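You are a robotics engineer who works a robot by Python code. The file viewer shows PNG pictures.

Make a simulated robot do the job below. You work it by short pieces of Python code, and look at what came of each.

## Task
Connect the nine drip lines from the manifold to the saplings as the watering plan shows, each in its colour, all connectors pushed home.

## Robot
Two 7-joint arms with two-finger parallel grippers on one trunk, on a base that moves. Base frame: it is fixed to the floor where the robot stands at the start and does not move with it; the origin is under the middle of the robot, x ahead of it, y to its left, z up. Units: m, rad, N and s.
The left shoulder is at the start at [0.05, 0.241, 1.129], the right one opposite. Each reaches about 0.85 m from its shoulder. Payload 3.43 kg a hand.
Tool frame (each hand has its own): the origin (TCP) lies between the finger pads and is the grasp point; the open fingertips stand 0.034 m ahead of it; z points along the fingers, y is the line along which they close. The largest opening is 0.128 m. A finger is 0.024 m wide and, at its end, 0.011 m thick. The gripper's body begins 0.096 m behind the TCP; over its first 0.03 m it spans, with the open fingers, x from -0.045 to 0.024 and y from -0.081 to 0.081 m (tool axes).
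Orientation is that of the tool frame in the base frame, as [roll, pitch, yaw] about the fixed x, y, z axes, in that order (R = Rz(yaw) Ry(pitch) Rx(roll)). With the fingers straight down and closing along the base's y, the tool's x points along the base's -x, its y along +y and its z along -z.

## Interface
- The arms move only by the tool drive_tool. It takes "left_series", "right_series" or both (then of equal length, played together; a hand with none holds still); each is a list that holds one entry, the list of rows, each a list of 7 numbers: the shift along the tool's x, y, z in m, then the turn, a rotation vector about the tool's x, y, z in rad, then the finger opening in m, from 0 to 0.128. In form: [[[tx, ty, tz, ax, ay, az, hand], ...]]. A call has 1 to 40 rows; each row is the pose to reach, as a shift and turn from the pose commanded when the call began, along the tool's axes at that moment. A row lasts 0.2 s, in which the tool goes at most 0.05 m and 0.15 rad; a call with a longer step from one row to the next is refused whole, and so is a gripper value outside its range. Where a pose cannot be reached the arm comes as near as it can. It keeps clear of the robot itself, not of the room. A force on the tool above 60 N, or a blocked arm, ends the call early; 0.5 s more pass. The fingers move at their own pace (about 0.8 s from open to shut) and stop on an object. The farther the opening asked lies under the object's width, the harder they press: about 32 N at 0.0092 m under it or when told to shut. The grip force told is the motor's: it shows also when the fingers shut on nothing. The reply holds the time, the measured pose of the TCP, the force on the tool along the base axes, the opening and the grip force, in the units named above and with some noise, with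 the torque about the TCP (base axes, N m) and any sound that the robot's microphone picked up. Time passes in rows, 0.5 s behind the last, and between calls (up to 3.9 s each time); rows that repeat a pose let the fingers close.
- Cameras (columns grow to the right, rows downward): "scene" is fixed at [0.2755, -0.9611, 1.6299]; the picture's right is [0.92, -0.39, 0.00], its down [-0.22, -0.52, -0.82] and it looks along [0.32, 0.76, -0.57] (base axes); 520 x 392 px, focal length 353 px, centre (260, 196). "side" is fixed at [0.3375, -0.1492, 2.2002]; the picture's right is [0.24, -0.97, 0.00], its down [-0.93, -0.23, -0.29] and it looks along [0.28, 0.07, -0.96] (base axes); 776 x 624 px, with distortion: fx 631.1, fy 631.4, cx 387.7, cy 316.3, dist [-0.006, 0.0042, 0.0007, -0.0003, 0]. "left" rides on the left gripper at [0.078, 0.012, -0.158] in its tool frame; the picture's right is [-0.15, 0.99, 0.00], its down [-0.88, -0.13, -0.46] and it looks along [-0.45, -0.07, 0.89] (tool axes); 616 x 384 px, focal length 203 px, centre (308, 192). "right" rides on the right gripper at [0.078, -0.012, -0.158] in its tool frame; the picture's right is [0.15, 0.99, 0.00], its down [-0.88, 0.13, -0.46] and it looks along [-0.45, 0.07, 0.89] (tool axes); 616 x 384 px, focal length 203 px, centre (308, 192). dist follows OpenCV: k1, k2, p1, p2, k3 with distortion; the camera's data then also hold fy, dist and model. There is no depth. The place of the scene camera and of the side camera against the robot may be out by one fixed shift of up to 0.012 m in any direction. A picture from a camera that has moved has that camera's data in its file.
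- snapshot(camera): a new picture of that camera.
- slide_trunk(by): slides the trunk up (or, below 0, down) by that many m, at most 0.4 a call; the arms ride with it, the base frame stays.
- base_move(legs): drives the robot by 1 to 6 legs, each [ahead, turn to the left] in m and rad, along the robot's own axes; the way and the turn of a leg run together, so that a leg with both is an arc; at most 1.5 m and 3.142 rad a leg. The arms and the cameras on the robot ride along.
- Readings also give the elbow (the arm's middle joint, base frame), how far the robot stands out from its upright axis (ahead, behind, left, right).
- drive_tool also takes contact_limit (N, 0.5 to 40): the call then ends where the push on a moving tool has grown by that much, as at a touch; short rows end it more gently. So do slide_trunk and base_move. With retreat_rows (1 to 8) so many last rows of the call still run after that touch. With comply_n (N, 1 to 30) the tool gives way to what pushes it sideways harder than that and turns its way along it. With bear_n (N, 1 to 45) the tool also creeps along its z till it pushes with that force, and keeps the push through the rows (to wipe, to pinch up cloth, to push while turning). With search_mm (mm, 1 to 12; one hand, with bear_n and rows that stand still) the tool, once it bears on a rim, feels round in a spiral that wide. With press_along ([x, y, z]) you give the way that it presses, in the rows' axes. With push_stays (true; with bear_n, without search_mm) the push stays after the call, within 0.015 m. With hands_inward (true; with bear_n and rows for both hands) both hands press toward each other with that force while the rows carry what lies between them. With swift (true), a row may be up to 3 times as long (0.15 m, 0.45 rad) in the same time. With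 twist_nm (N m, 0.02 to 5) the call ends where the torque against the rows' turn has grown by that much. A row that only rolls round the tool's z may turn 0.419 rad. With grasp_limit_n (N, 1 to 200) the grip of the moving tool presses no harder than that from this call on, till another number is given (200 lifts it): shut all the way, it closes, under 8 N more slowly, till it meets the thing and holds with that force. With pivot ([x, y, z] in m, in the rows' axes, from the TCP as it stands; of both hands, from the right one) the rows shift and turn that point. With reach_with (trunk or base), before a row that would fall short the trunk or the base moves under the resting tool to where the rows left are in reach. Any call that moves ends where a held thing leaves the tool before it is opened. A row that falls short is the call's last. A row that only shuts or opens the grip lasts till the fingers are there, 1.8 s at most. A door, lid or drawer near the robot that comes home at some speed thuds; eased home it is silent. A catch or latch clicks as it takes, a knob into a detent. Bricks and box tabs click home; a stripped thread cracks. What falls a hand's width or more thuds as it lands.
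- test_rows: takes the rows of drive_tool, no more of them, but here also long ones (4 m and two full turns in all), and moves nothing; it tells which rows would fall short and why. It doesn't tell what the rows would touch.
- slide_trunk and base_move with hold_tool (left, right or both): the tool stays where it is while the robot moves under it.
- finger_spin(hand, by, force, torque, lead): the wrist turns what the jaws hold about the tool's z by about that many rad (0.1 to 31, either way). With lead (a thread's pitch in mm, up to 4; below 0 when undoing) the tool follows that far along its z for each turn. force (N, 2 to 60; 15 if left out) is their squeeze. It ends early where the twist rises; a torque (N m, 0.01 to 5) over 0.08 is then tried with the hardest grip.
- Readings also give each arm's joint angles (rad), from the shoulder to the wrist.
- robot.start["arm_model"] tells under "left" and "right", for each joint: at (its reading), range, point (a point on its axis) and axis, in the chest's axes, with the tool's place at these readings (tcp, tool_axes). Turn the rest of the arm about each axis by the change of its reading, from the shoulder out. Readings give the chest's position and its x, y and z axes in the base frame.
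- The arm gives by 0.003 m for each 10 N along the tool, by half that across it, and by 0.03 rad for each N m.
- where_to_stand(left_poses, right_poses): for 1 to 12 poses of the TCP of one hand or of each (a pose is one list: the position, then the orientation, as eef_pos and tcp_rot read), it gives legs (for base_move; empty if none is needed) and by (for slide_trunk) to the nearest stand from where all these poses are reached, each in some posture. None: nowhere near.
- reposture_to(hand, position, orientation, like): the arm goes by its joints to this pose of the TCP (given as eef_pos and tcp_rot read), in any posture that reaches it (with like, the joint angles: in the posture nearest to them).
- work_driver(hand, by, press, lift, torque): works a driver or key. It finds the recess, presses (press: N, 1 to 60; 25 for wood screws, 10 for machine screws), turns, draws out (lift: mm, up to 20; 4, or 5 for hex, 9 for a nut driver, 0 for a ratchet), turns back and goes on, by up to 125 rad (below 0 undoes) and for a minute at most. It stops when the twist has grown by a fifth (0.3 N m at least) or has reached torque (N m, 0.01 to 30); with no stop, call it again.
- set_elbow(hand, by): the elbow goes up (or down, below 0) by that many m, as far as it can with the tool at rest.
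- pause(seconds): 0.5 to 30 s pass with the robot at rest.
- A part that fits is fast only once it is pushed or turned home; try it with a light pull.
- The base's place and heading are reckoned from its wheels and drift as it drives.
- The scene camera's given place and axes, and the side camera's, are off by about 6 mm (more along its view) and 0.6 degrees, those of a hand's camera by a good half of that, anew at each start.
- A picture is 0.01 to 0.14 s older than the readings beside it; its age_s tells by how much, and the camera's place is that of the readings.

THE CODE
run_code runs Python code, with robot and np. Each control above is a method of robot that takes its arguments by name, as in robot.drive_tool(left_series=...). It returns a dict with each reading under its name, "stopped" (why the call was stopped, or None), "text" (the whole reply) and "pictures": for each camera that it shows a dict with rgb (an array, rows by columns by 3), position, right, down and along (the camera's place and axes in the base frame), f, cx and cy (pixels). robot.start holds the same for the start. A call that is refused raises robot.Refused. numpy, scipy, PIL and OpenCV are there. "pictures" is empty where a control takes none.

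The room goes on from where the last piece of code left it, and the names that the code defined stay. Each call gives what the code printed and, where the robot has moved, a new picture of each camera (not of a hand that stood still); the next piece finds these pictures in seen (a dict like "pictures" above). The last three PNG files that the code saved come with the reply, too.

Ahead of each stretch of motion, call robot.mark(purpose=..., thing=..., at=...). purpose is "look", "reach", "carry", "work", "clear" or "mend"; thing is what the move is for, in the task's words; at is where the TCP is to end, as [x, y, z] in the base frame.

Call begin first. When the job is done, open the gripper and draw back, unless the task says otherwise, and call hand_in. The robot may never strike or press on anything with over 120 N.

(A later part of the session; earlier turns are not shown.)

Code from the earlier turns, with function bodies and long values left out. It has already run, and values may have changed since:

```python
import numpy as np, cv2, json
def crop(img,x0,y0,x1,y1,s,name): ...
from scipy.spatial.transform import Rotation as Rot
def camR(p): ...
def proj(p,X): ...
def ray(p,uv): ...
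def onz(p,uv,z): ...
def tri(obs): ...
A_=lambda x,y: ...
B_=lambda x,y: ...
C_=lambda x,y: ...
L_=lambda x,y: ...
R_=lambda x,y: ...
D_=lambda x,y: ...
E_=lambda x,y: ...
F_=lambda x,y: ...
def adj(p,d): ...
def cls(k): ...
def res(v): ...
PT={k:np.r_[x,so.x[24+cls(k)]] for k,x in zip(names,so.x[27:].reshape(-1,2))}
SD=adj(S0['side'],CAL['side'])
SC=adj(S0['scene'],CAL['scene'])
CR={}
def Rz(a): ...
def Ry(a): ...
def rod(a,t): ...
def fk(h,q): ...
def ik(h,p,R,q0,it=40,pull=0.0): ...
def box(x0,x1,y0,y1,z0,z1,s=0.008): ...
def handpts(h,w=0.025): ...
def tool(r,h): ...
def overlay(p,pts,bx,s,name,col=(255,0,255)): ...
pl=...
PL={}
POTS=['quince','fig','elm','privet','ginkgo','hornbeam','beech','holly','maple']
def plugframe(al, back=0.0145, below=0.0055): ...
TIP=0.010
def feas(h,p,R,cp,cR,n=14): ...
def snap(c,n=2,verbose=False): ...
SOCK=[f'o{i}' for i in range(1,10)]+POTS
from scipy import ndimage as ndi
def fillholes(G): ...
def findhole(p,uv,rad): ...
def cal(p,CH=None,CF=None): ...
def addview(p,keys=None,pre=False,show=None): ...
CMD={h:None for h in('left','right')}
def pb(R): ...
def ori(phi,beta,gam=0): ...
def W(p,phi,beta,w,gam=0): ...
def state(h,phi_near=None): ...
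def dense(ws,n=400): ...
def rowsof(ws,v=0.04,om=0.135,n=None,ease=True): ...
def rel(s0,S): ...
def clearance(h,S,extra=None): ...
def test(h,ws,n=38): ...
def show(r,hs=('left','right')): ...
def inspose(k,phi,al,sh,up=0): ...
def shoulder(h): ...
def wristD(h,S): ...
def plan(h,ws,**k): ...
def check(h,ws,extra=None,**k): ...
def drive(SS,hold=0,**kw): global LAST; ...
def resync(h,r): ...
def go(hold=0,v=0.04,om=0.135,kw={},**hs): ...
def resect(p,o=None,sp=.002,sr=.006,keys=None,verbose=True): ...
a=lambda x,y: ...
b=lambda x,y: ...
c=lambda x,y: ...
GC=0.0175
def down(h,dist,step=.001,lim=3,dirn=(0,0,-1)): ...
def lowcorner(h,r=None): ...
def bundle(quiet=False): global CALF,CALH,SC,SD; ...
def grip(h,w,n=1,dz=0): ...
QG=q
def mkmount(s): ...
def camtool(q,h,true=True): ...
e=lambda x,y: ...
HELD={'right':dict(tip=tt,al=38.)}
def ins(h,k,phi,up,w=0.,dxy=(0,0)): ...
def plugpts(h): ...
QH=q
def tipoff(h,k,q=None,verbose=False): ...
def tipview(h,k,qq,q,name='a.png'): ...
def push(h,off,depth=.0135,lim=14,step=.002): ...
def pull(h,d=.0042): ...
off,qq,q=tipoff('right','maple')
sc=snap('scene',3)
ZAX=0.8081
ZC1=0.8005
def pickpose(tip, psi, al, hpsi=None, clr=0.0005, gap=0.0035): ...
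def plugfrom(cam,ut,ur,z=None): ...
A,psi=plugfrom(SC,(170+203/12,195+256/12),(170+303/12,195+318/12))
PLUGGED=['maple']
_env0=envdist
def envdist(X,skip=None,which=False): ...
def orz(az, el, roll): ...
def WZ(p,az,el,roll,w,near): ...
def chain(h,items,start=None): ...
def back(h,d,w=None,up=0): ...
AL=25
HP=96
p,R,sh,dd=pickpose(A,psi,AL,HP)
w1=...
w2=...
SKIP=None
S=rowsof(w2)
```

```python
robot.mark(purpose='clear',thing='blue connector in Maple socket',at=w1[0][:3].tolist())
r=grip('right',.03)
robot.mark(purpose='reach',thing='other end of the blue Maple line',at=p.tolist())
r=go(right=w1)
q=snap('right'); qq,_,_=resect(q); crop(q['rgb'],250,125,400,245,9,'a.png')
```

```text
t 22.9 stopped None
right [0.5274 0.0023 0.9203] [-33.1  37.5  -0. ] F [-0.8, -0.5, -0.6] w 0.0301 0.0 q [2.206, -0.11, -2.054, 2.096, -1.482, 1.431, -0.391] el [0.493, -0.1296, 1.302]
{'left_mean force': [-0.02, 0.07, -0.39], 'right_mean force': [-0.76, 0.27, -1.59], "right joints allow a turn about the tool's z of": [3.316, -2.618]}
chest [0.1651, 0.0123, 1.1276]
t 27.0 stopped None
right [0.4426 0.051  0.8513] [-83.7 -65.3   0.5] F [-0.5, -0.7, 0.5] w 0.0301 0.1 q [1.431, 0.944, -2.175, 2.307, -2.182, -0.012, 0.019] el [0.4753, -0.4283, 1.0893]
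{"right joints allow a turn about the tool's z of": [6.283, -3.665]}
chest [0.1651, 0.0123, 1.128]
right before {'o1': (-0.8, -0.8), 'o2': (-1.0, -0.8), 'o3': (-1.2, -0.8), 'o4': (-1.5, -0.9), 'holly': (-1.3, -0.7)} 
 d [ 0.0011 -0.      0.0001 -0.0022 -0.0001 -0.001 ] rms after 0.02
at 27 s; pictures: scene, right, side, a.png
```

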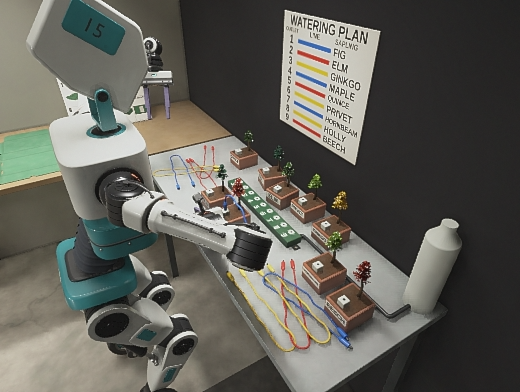

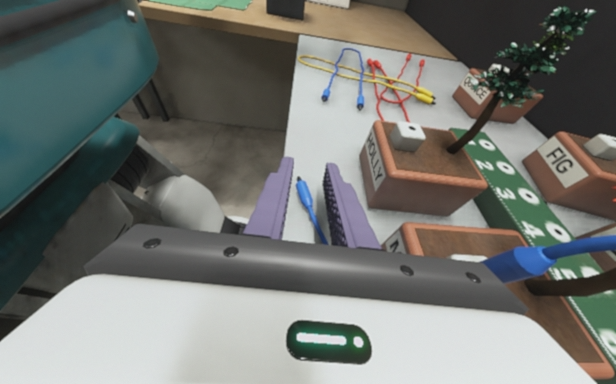

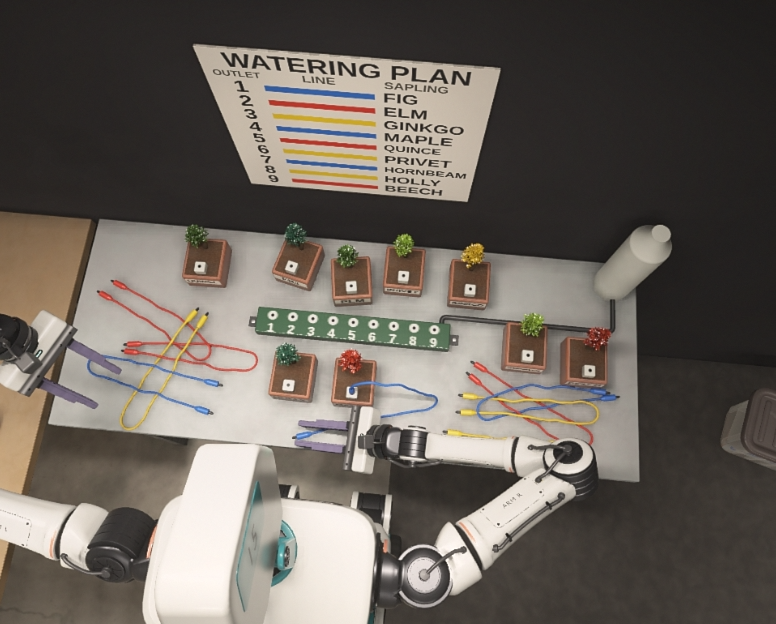

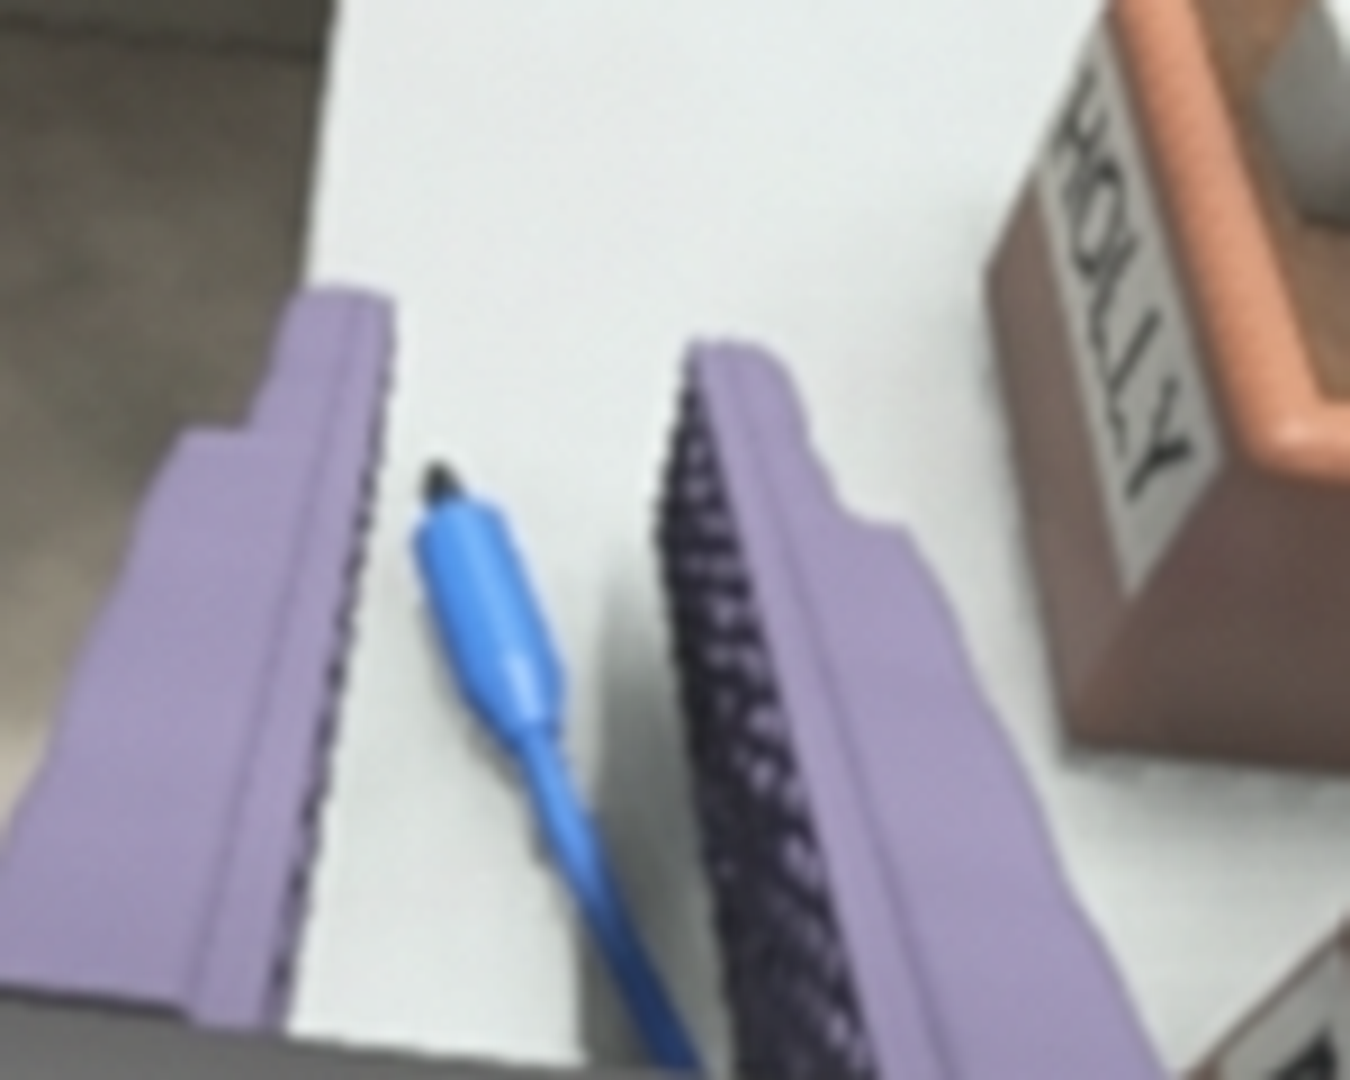

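```python
a=lambda x,y:np.array((250+x/9,125+y/9))
def descend(h,qq,A,psi,al,hp,w=None,over=.002,gap=.0035):
    p,R,sh,dd=pickpose(A,psi,al,hp,gap=gap); pt,Rt=camtool(qq,h); s=state(h)
    t=W(s[:3]+p-pt,hp-180,al-90,s[6] if w is None else w); t[3]+=360*np.round((s[3]-t[3])/360)
    print('target',p,'shift',np.round((p-pt)*1000,1),'clear',clearance(h,[W(p,*t[3:5],t[6])]))
    hgt=s[2]-t[2]; S=[]
    n=max(2,int(np.ceil((hgt-.003)/.005)))
    for i in range(n):
        f=(i+1)/n; g=min(1,f*1.7); x=s+(t-s)*(g*g*(3-2*g)); x[2]=s[2]+(t[2]+.003-s[2])*f; S.append(x)
    for z in np.arange(.0017,-over-1e-4,-.0012): x=t.copy(); x[2]+=z; S.append(x)
    r=drive({h:np.array(S)},contact_limit=3); show(r,[h])
    if r['stopped'] and CMD[h][2]>t[2]+.004: print('EARLY CONTACT'); return None
    HELD[h]=dict(tip=sh+dd*TIP,al=al); return r
def gripview(h,name='a.png'):
    global QG,QGq
    QG=snap(h); QGq,_,o=resect(QG,verbose=False); pt,Rt=camtool(QGq,h); print('C1',pt+Rt@[-.012,0,.034],np.round(pb(Rt),1),list(o))
    overlay(dict(QGq,rgb=QG['rgb']),np.array([pt+Rt@HELD[h]['tip']]),(265,135,365,215),13,name,(255,0,255))
def sethold(h,ut,ur,z=None):
    e=lambda x,y:np.array((265+x/13,135+y/13)); z=z or ZAX
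    pt,Rt=camtool(QGq,h); tw=onz(QGq,e(*ut),z-.0005); rw=onz(QGq,e(*ur),z+.001); tt=Rt.T@(tw-pt); rt=Rt.T@(rw-pt); d=(tt-rt)/np.linalg.norm(tt-rt)
    al=90+pb(Rt)[1]; a_=np.radians(al); dd=np.array([np.sin(a_),0,np.cos(a_)])
    print('tip',tt,'planned',HELD[h]['tip'],'len',round(np.linalg.norm(tt-rt),4),'dir',d,'al',round(al,1),'gap',round((tt-np.array([.012,0,.034]))@dd-TIP,4))
    HELD[h]=dict(tip=tt,al=al)
A,psi=plugfrom(qq,a(435,460),a(537,738))
if descend('right',qq,A,psi,25,97):
    r=grip('right',0.); gripview('right')
```

```text
plug [0.4285 0.0986 0.8076] 116.1 len 0.0447
target [0.4433 0.0522 0.8262] shift [  0.3   2.4 -25.6] clear (0.0058, 'p_maple', 0)
t 29.4 stopped stopped in row 9 (right hand): the force on the tool changed by as much as was asked; the commanded pose now lies on the row's line, as far along as the tool got
right [0.4431 0.0523 0.8247] [-82.8 -65.1   0.5] F [0.4, -0.1, 0.5] w 0.0301 0.0 q [1.382, 0.895, -2.199, 2.234, -2.194, -0.063, -0.014] el [0.4817, -0.4172, 1.0777]
{"right joints allow a turn about the tool's z of": [3.491, -3.491], 'stopped in row 9 (right hand)': "the force on the tool changed by as much as was asked; the commanded pose now lies on the row's line, as far along as the tool got"}
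chest [0.1651, 0.0123, 1.128]
t 30.1 stopped None
right [0.4431 0.0522 0.8247] [-82.8 -65.1   0.3] F [-0.5, 0.8, -0.1] w 0.0117 31.9 q [1.384, 0.895, -2.201, 2.234, -2.194, -0.063, -0.014] el [0.4817, -0.4172, 1.0777]
{'left_mean force': [0.17, -0.22, -0.04], 'right_mean force': [-0.22, 0.08, 0.31], "right joints allow a turn about the tool's z of": [3.491, -3.491]}
chest [0.1651, 0.0123, 1.128]
C1 [0.44   0.0771 0.8   ] [-82.8 -65.    0.4] ['o1', 'o2', 'o3', 'holly']
at 30 s; pictures: scene, right, side, a.png
```

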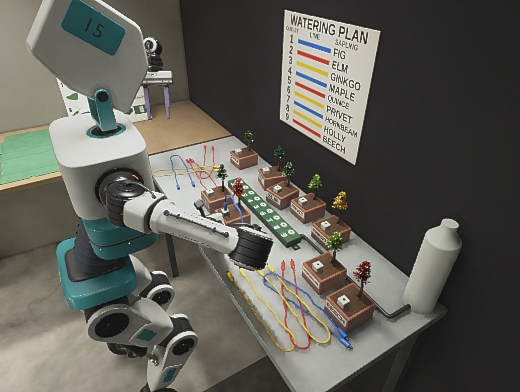

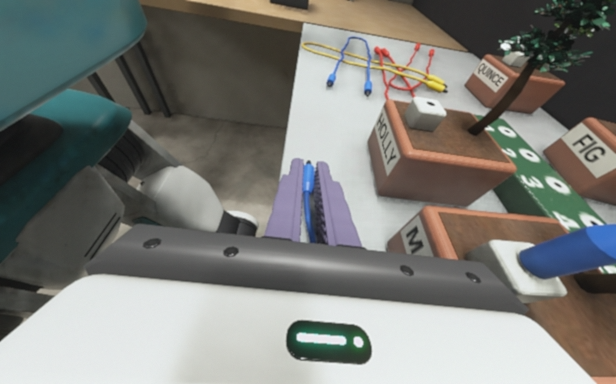

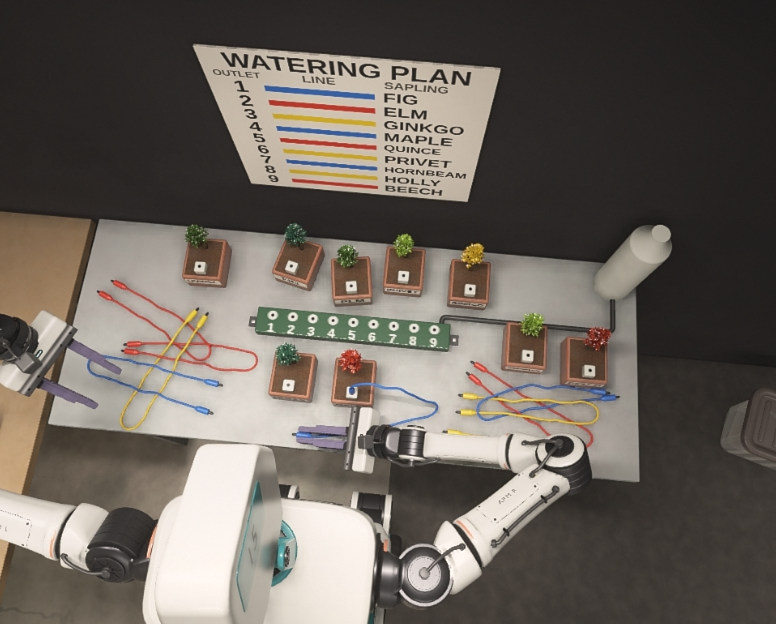

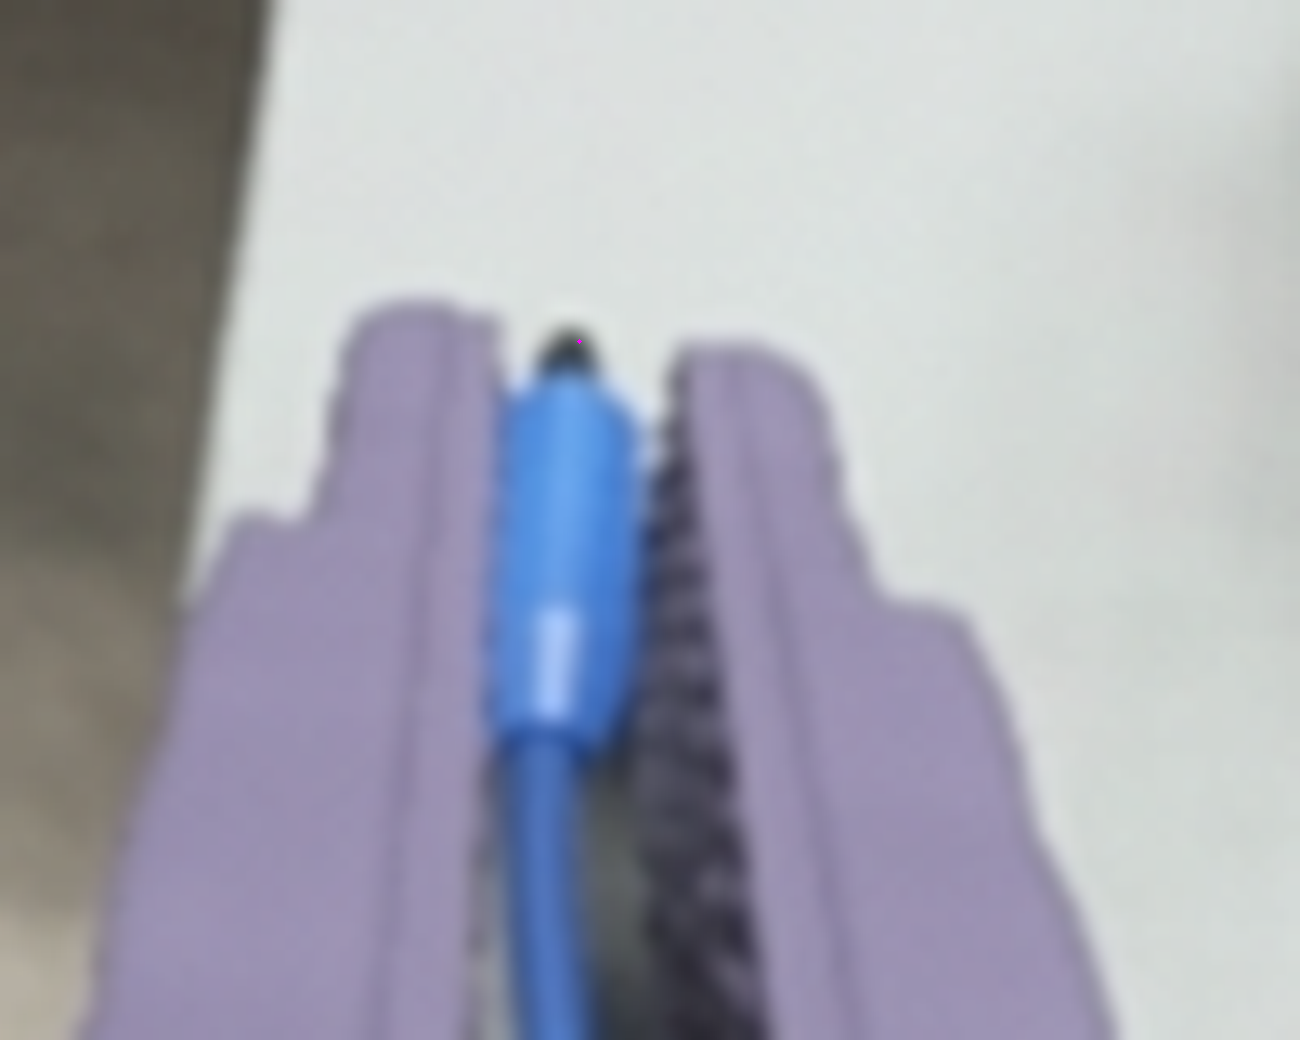

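```python
sethold('right',(571,333),(545,745))
s=state('right')
for az in(96,75,115):
    w2=chain('right',[([.447,.062,.89],97,33,0,0),([.49,.085,1.02],az,50,35,0),([.60,.08,1.07],az,62,105,0),([.695,.065,1.0],98,65,170,0),ins('right','o4',98,.05),ins('right','o4',98,-.012)])
    print(az); check('right',w2,extra=plugpts('right'))
```

```text
tip [ 0.005  -0.0007  0.0525] planned [0.0044 0.     0.0524] len 0.0439 dir [ 0.3907 -0.0092  0.9205] al 25.0 gap 0.0038
96
right rows 31 wristD (np.float64(0.256), np.float64(0.503)) clear (0.0057, 'p_maple', 0)
   every row is in reach
75
right rows 30 wristD (np.float64(0.252), np.float64(0.503)) clear (0.0056, 'p_maple', 0)
   every row is in reach
115
right rows 32 wristD (np.float64(0.257), np.float64(0.503)) clear (0.0058, 'p_maple', 0)
   every row is in reach
at 30 s; pictures: scene, side
```

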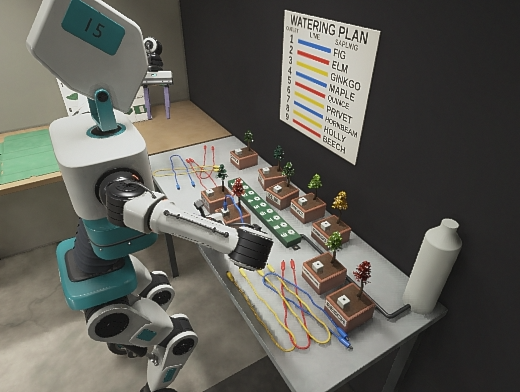

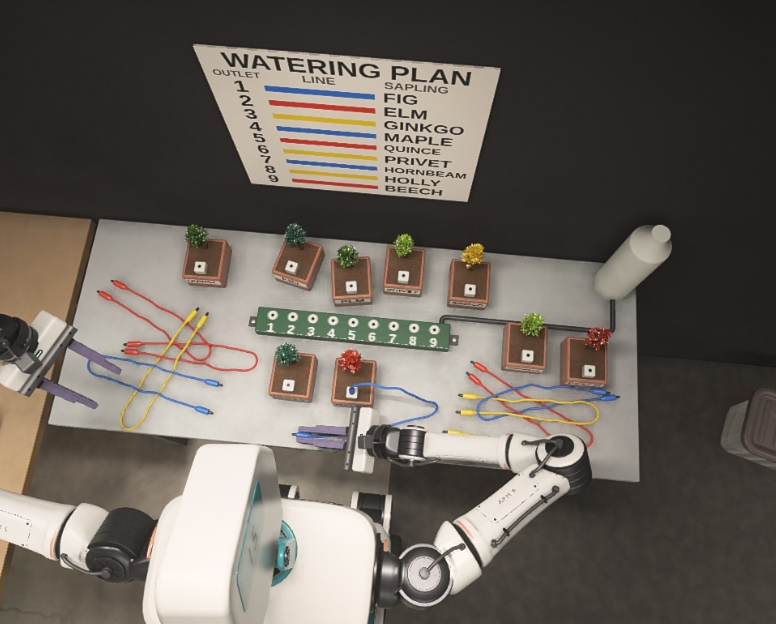

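```python
def check(h,ws,extra=None,**k):
    S=plan(h,ws,**k); c=clearance(h,S,extra)
    T=S if len(S)<=40 else S[np.round(np.linspace(0,len(S)-1,40)).astype(int)]
    t=robot.test_rows(**{h+'_series':[rel(state(h),T)]})['text']
    print(h,'rows',len(S),'wristD',wristD(h,S),'clear',c,'|',t); return t.startswith('every row')
w2=chain('right',[([.447,.062,.89],97,33,0,0),([.49,.085,1.02],96,50,35,0),([.60,.08,1.07],96,62,105,0),([.695,.065,1.0],98,65,170,0),ins('right','o4',98,.05),ins('right','o4',98,.005)])
if check('right',w2,extra=plugpts('right')):
    robot.mark(purpose='carry',thing='blue drip line to outlet 4',at=ins('right','o4',98,-.01)[:3].tolist())
    r=go(right=w2)
    off,qq,q=tipoff('right','o4'); tipview('right','o4',qq,q)
```

```text
right rows 30 wristD (np.float64(0.256), np.float64(0.503)) clear (0.0057, 'p_maple', 0) | every row is in reach
t 36.5 stopped None
right [0.7032 0.0619 0.8845] [98.2 24.9 -0.1] F [0.4, -0.4, 0.0] w 0.0117 31.7 q [1.925, 0.295, -2.262, 1.346, -0.663, 0.834, 2.161] el [0.546, -0.2536, 1.2199]
{"right joints allow a turn about the tool's z of": [1.047, -5.411]}
chest [0.1654, 0.012, 1.1285]
tip - hole [0.1 1.3 5. ] holes seen ['fig', 'elm', 'holly'] lean [98.1 25.   0. ]
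at 37 s; pictures: scene, right, side, a.png
```

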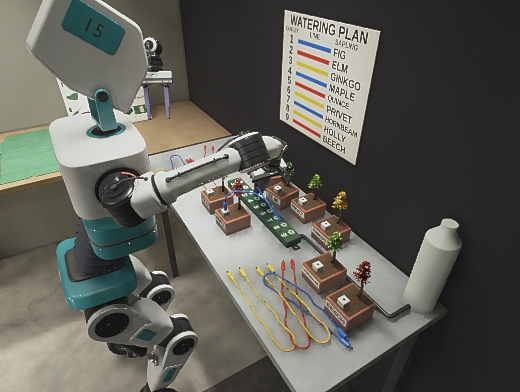

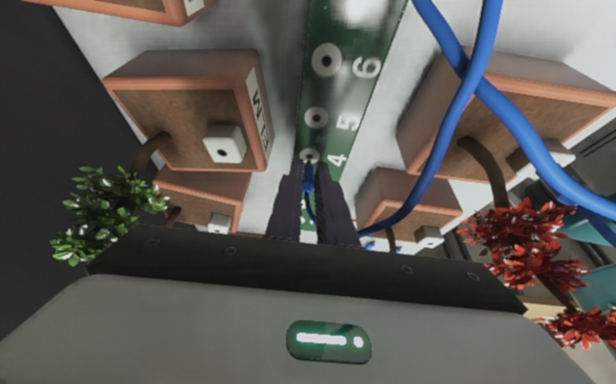

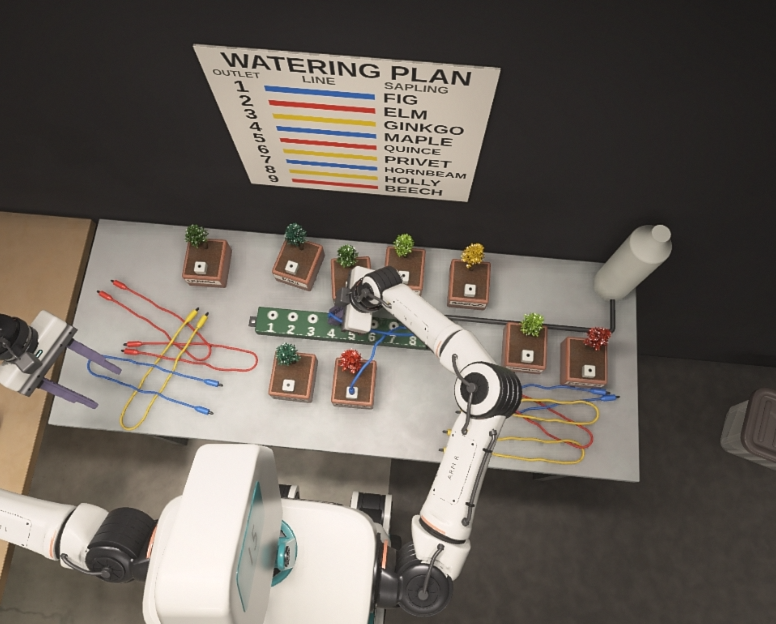

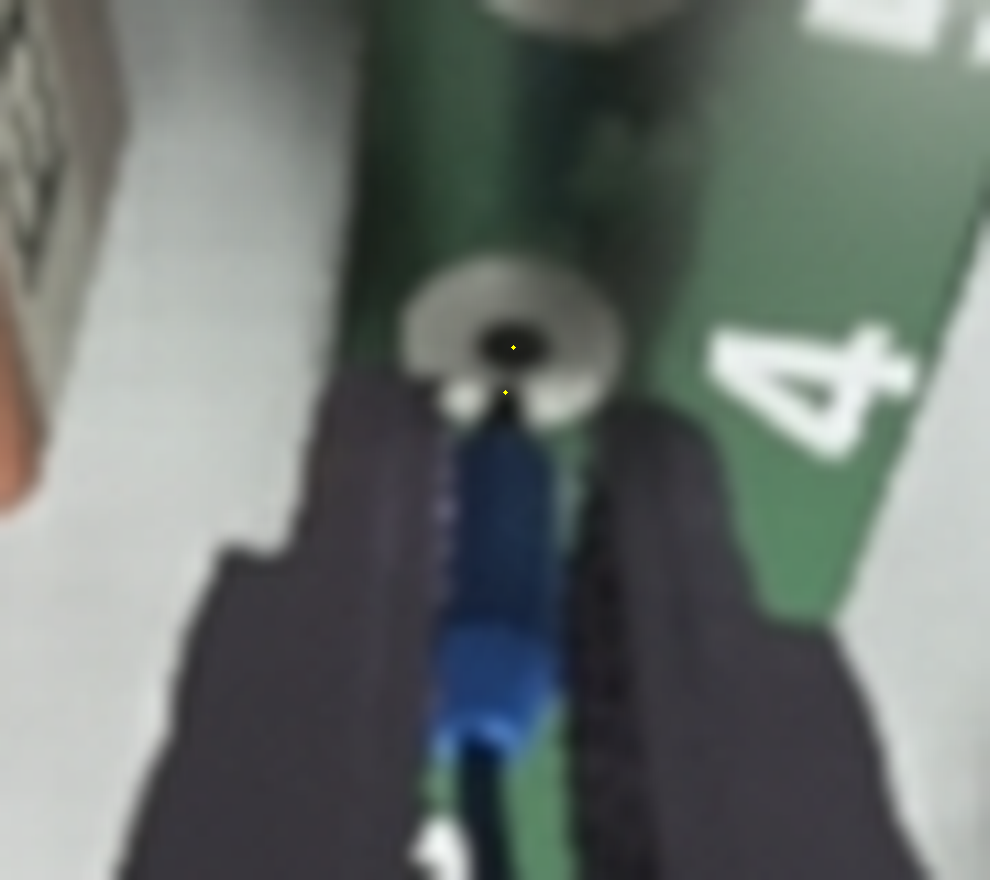

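```python
sc=snap('scene',3); sd=snap('side',3); lf=snap('left',2)
crop(sc['rgb'],195,120,325,240,10,'a.png'); crop(sd['rgb'],310,255,450,415,8,'b.png'); crop(lf['rgb'],0,0,260,180,5,'c.png')
```

```text
at 44 s; pictures: a.png, b.png, c.png
```

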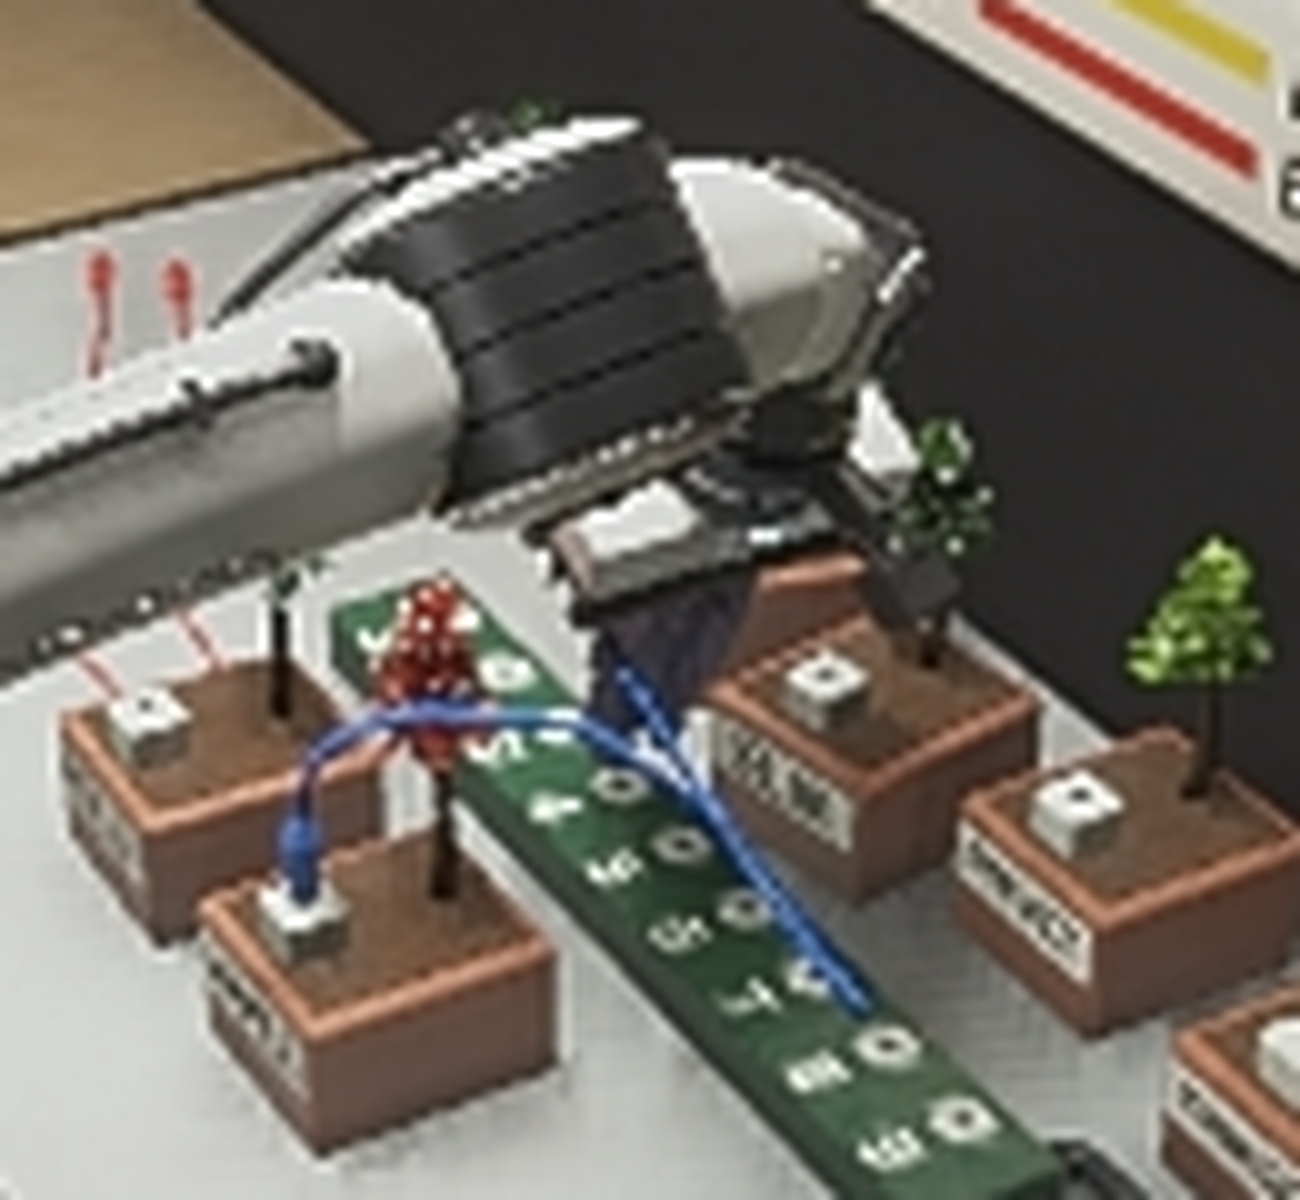

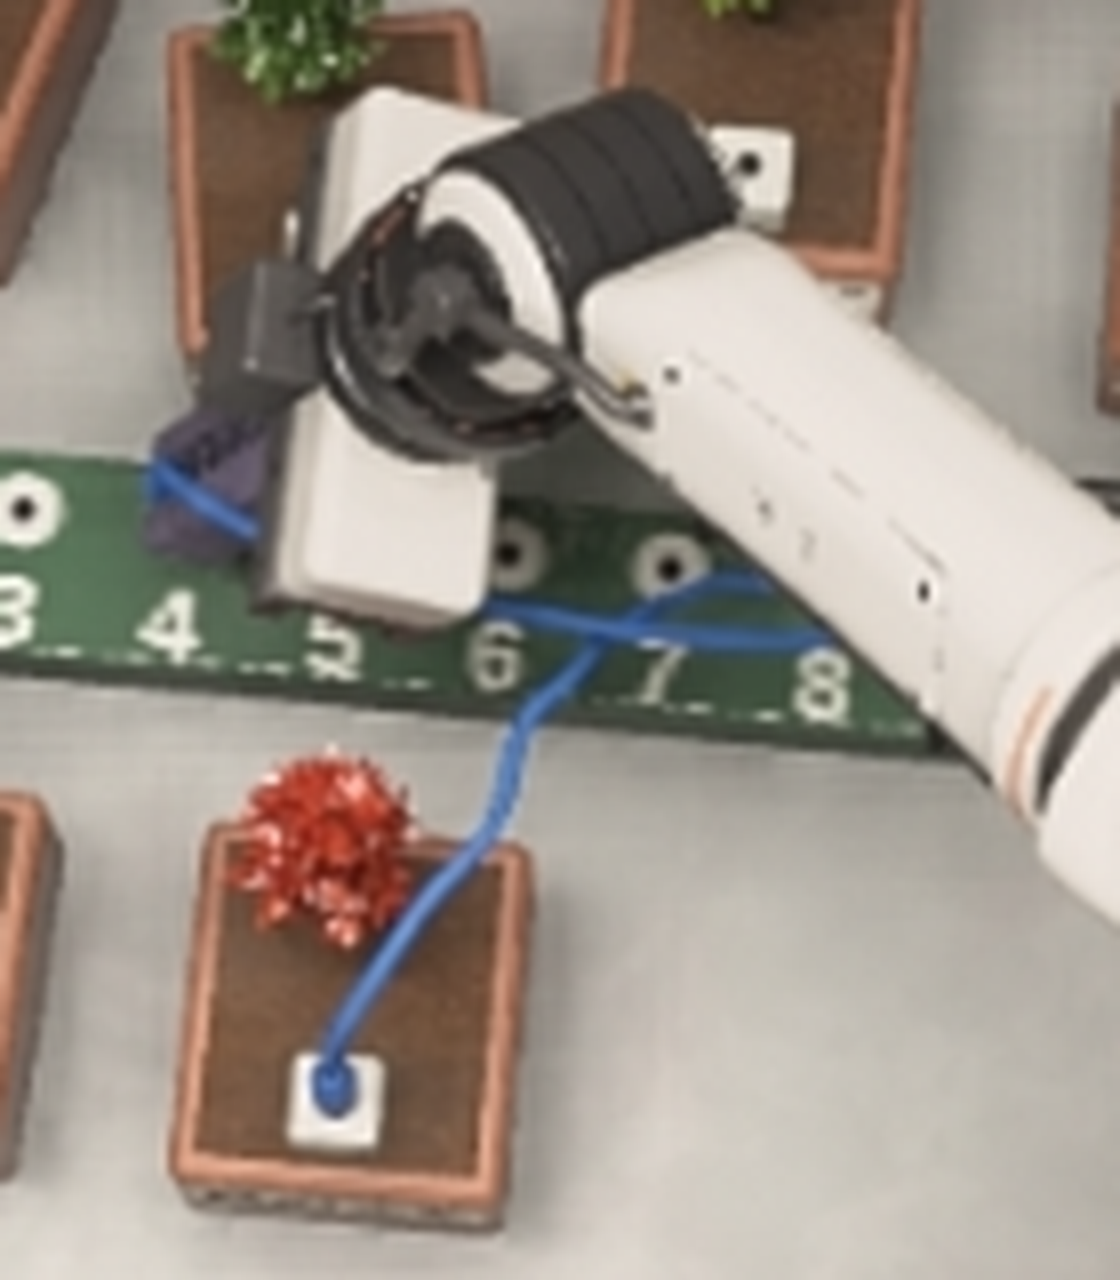

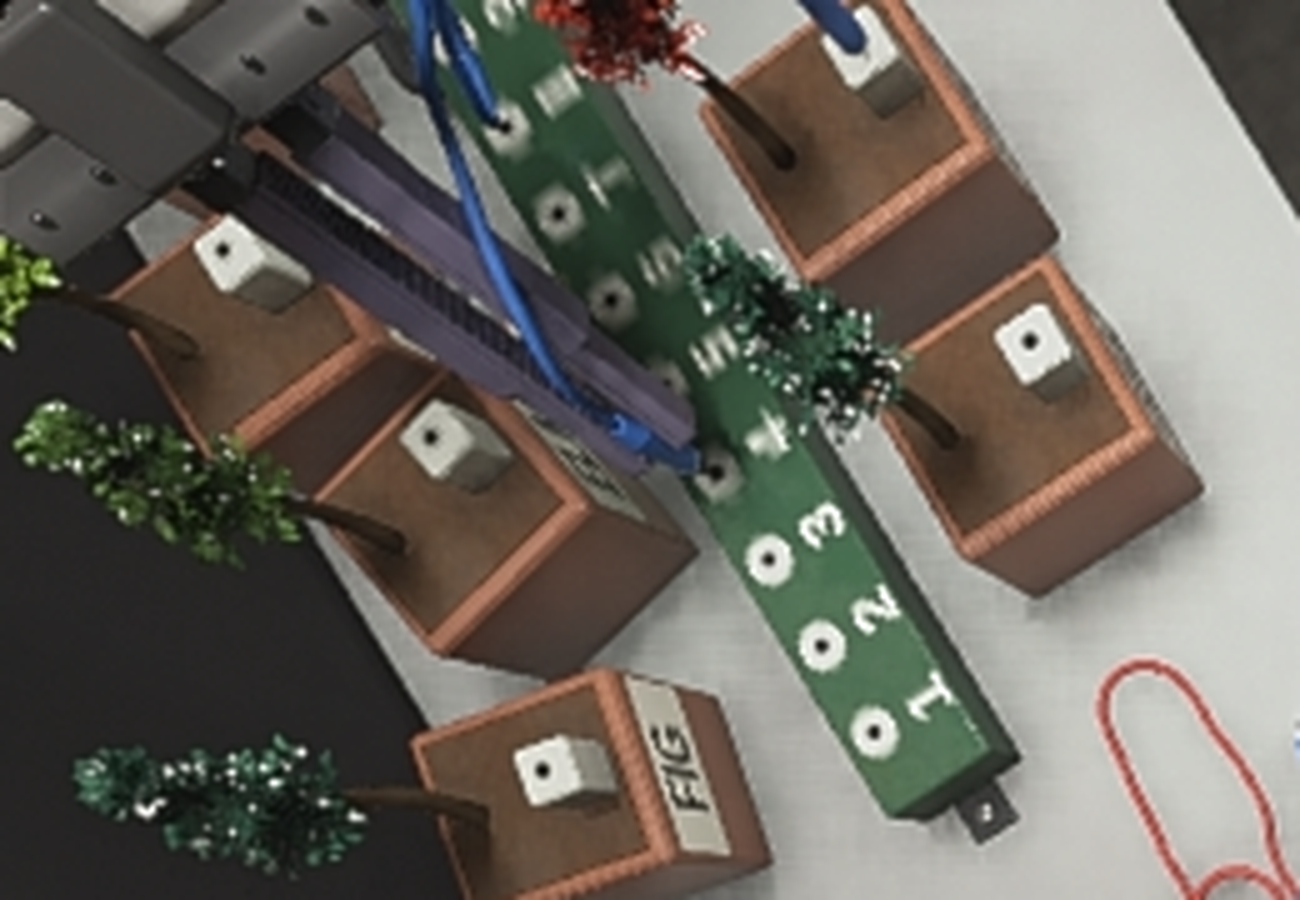

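```python
def findhole(p,uv,rad):
    g=p['rgb'].astype(np.float32).min(2); s=4; W_=int(np.ceil(rad*3+4)); x0=int(uv[0])-W_; y0=int(uv[1])-W_
    if x0<0 or y0<0 or x0+2*W_+1>g.shape[1] or y0+2*W_+1>g.shape[0]: return None
    G=cv2.resize(g[y0:y0+2*W_+1,x0:x0+2*W_+1],None,fx=s,fy=s,interpolation=cv2.INTER_CUBIC)
    Fh=fillholes(G); D=Fh-G; lab,n=ndi.label(D>8); best=None
    for i in range(1,n+1):
        m=lab==i; dm=D[m].max()
        if dm<22 or Fh[m].mean()<(80 if rad>2 else 115): continue
        w=np.where(m,np.clip(D-0.3*dm,0,0.5*dm),0); cy,cx=ndi.center_of_mass(w); u=np.array([x0+(cx+.5)/s,y0+(cy+.5)/s])
        if np.linalg.norm(u-uv)<rad*1.2+2 and (best is None or dm>best[1]): best=(u,dm)
    return None if best is None else best[0]
_res0=resect
def resect(p,o=None,sp=.0015,sr=.003,keys=None,verbose=True):
    return _res0(p,o,sp,sr,keys or [k for k in SOCK if k not in PLUGGED],verbose)
off,qq,q=tipoff('right','o4',verbose=True)
def seat(h,k,off):
    robot.mark(purpose='work',thing='connector into '+NAME[k],at=(state(h)[:3]-off-[0,0,.01]).tolist())
    r=push(h,off); heard=r.get('heard'); o2,qq,q=tipoff(h,k); tipview(h,k,qq,q)
    if o2[2]>-.0085: print('NOT HOME'); return False
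    fz=r[h+'_contact_force'][2]
    r=pull(h,float(np.clip(.0016+max(fz,0)*.00038,.002,.006))); o3,qq,q=tipoff(h,k)
    ok=r[h+'_mean force'][2]<-1.5 and o3[2]<-.0085; print('heard',heard,'holds',ok)
    if ok: PLUGGED.append(k)
    return ok
NAME={**{f'o{i}':f'outlet {i}' for i in range(1,10)},**{k:k.capitalize()+' socket' for k in POTS}}
seat('right','o4',off)
```

```text
right before {'o4': (-1.3, 0.2), 'o6': (-2.5, 0.5), 'fig': (-1.0, 0.2), 'elm': (-1.8, 0.3), 'holly': (-1.4, -0.2)} 
 d [-0.0012 -0.0008  0.0002 -0.0008  0.0015 -0.0006] rms after 0.05
tip - hole [0.1 1.1 5.3] holes seen ['o4', 'o6', 'fig', 'elm', 'holly'] lean [98.1 24.9 -0. ]
t 50.5 stopped None
right [0.7041 0.0588 0.8732] [98.2 25.4 -0.5] F [1.0, -1.0, 7.7] w 0.0116 32.3 q [1.871, 0.321, -2.217, 1.351, -0.742, 0.824, 2.189] el [0.5482, -0.2592, 1.2068]
{"right joints allow a turn about the tool's z of": [1.047, -5.411]}
chest [0.1649, 0.013, 1.1298]
tip - hole [ 0.2 -0.2 -7. ] holes seen ['o6', 'elm', 'holly'] lean [98.1 25.4 -0.4]
NOT HOME
at 51 s; pictures: scene, right, side, a.png
```

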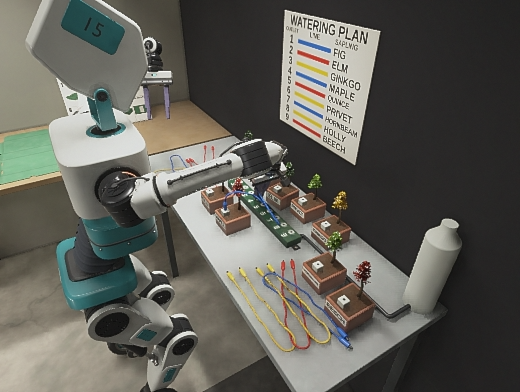

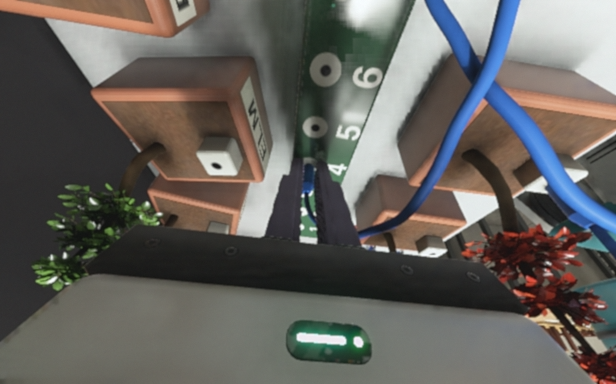

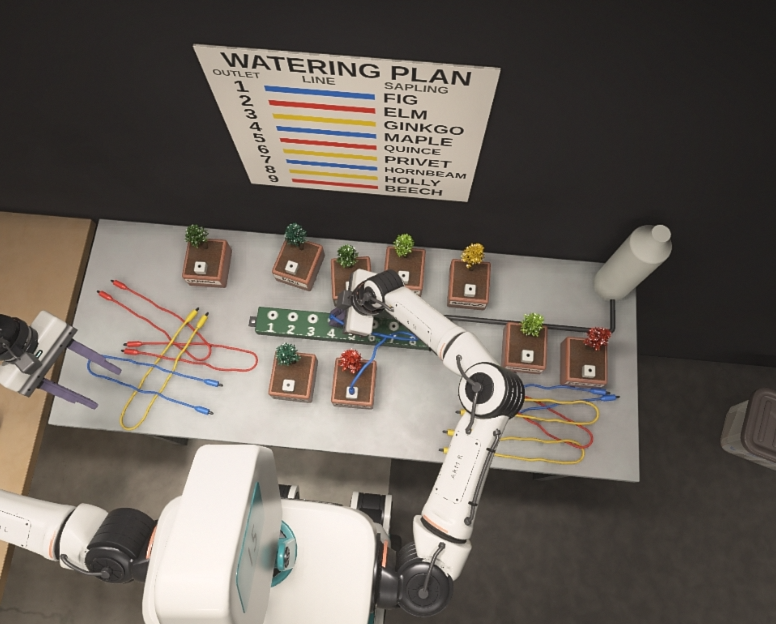

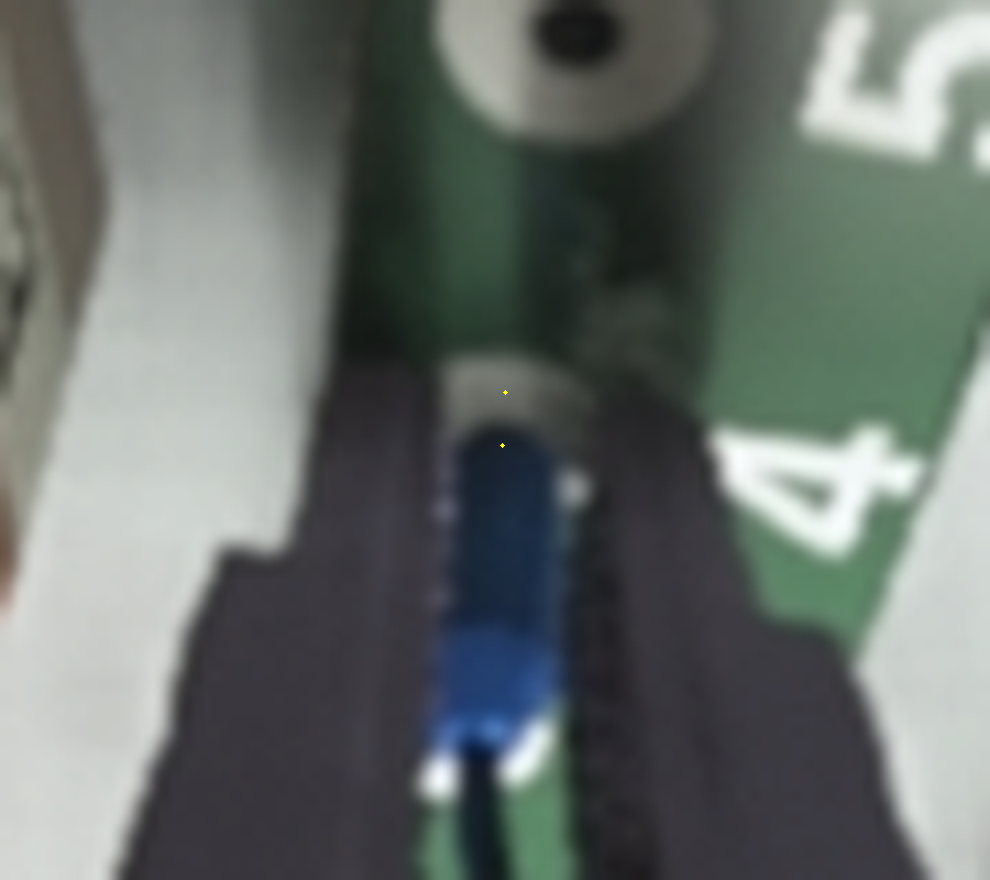

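```python
r=down('right',.007,step=.0015,lim=10)
off,qq,q=tipoff('right','o4'); tipview('right','o4',qq,q)
```

```text
t 51.8 stopped None
right [0.7027 0.0594 0.8685] [98.1 25.6 -0.4] F [1.4, -2.0, 11.3] w 0.0116 32.0 q [1.861, 0.319, -2.218, 1.346, -0.744, 0.819, 2.183] el [0.5517, -0.2573, 1.2033]
{"right joints allow a turn about the tool's z of": [1.047, -5.411], 'heard': 'snap'}
chest [0.1644, 0.013, 1.1299]
tip - hole [  0.1  -0.3 -11.3] holes seen ['o6', 'elm'] lean [98.2 25.5 -0.5]
at 52 s; pictures: scene, right, side, a.png
```

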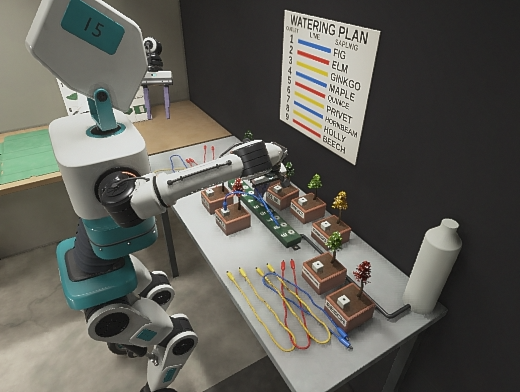

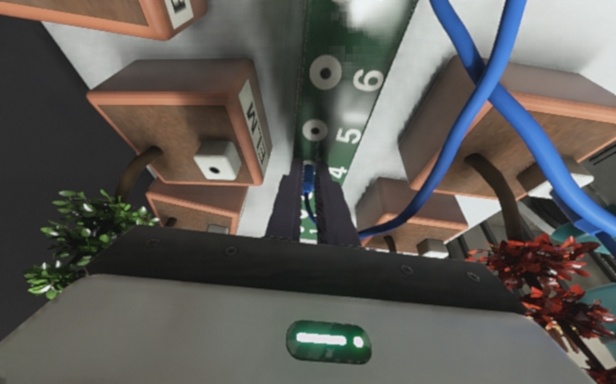

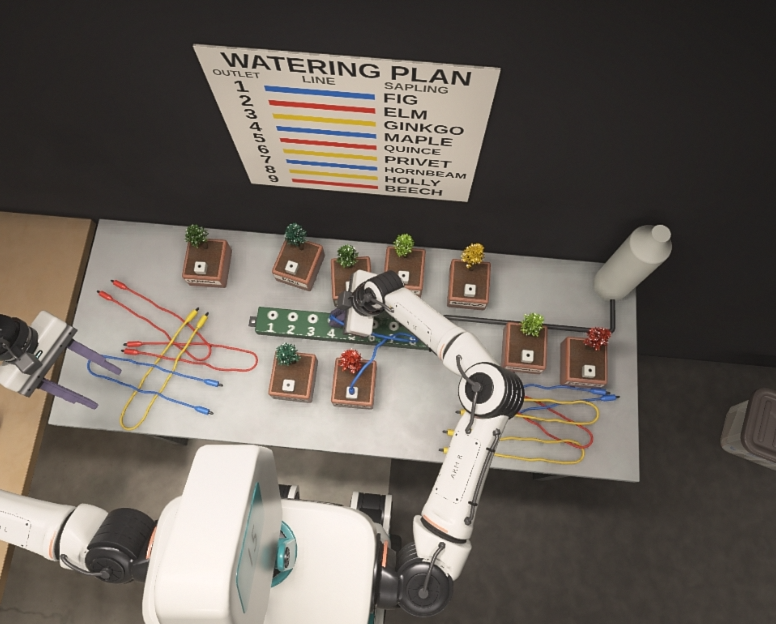

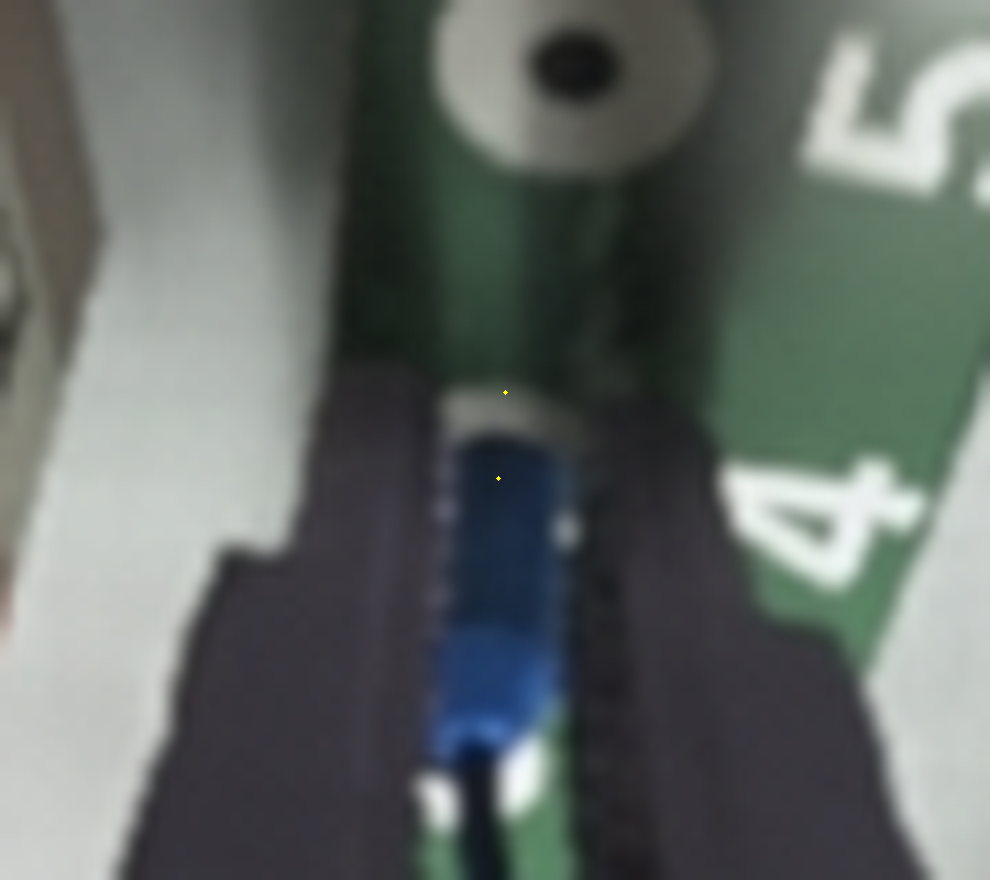

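```python
def pulltest(h,k,over,F):
    c=float(np.clip(over/max(F,1),.0003,.001)); r=pull(h,over+3.2*c); o3,qq,q=tipoff(h,k)
    ok=r[h+'_mean force'][2]<-1.2 and o3[2]<-.0085; print('holds',ok)
    if ok and k not in PLUGGED: PLUGGED.append(k)
    return ok
pulltest('right','o4',.0088,11.3)
for k,(u1,u2) in pl.items(): 
    A=onz(SD,u1,ZAX);B=onz(SD,u2,ZAX); d=A-B; PL[k]=(A,np.degrees(np.arctan2(d[1],d[0])))
for hp in(99,92,86):
    p,R,sh,dd=pickpose(*PL['Yb2'],30,hp); print(hp,p,clearance('right',[W(p,hp-180,-60,.028)]))
p,R,sh,dd=pickpose(*PL['Yb2'],30,90); SKIP='o4'
w1=chain('right',[back('right',.035,.028,.01),([.705,.01,1.0],98,65,180,.028),([.68,-.09,1.06],96,62,120,.028),([.62,-.2,1.0],92,48,35,.028),([p[0],p[1]+.015,.90],90,33,0,.028),W(p+[0,0,.03],-90,-60,.028)])
check('right',w1)
```

```text
t 52.6 stopped None
right [0.7038 0.0606 0.8684] [98.2 24.9 -0.3] F [3.4, 3.2, -6.0] w 0.0116 31.7 q [1.871, 0.316, -2.222, 1.353, -0.747, 0.822, 2.196] el [0.5497, -0.2572, 1.2087]
{'left_mean force': [0.0, 0.07, -0.58], 'right_mean force': [3.06, 3.0, -6.35], "right joints allow a turn about the tool's z of": [1.047, -5.411]}
chest [0.1663, 0.0124, 1.1299]
tip - hole [  0.2  -0.4 -10.9] holes seen ['o6', 'elm'] lean [98.1 24.8 -0.3]
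holds True
99 [ 0.6151 -0.2818  0.8284] (-0.0027, 'p_hornbeam', 0)
92 [ 0.6125 -0.282   0.8284] (0.0115, 'p_hornbeam', 0)
86 [ 0.6103 -0.282   0.8284] (0.0244, 'p_hornbeam', 0)
right rows 31 wristD (np.float64(0.391), np.float64(0.5)) clear (0.022, 'c_maple', 0) | every row is in reach
at 53 s; pictures: scene, side
```

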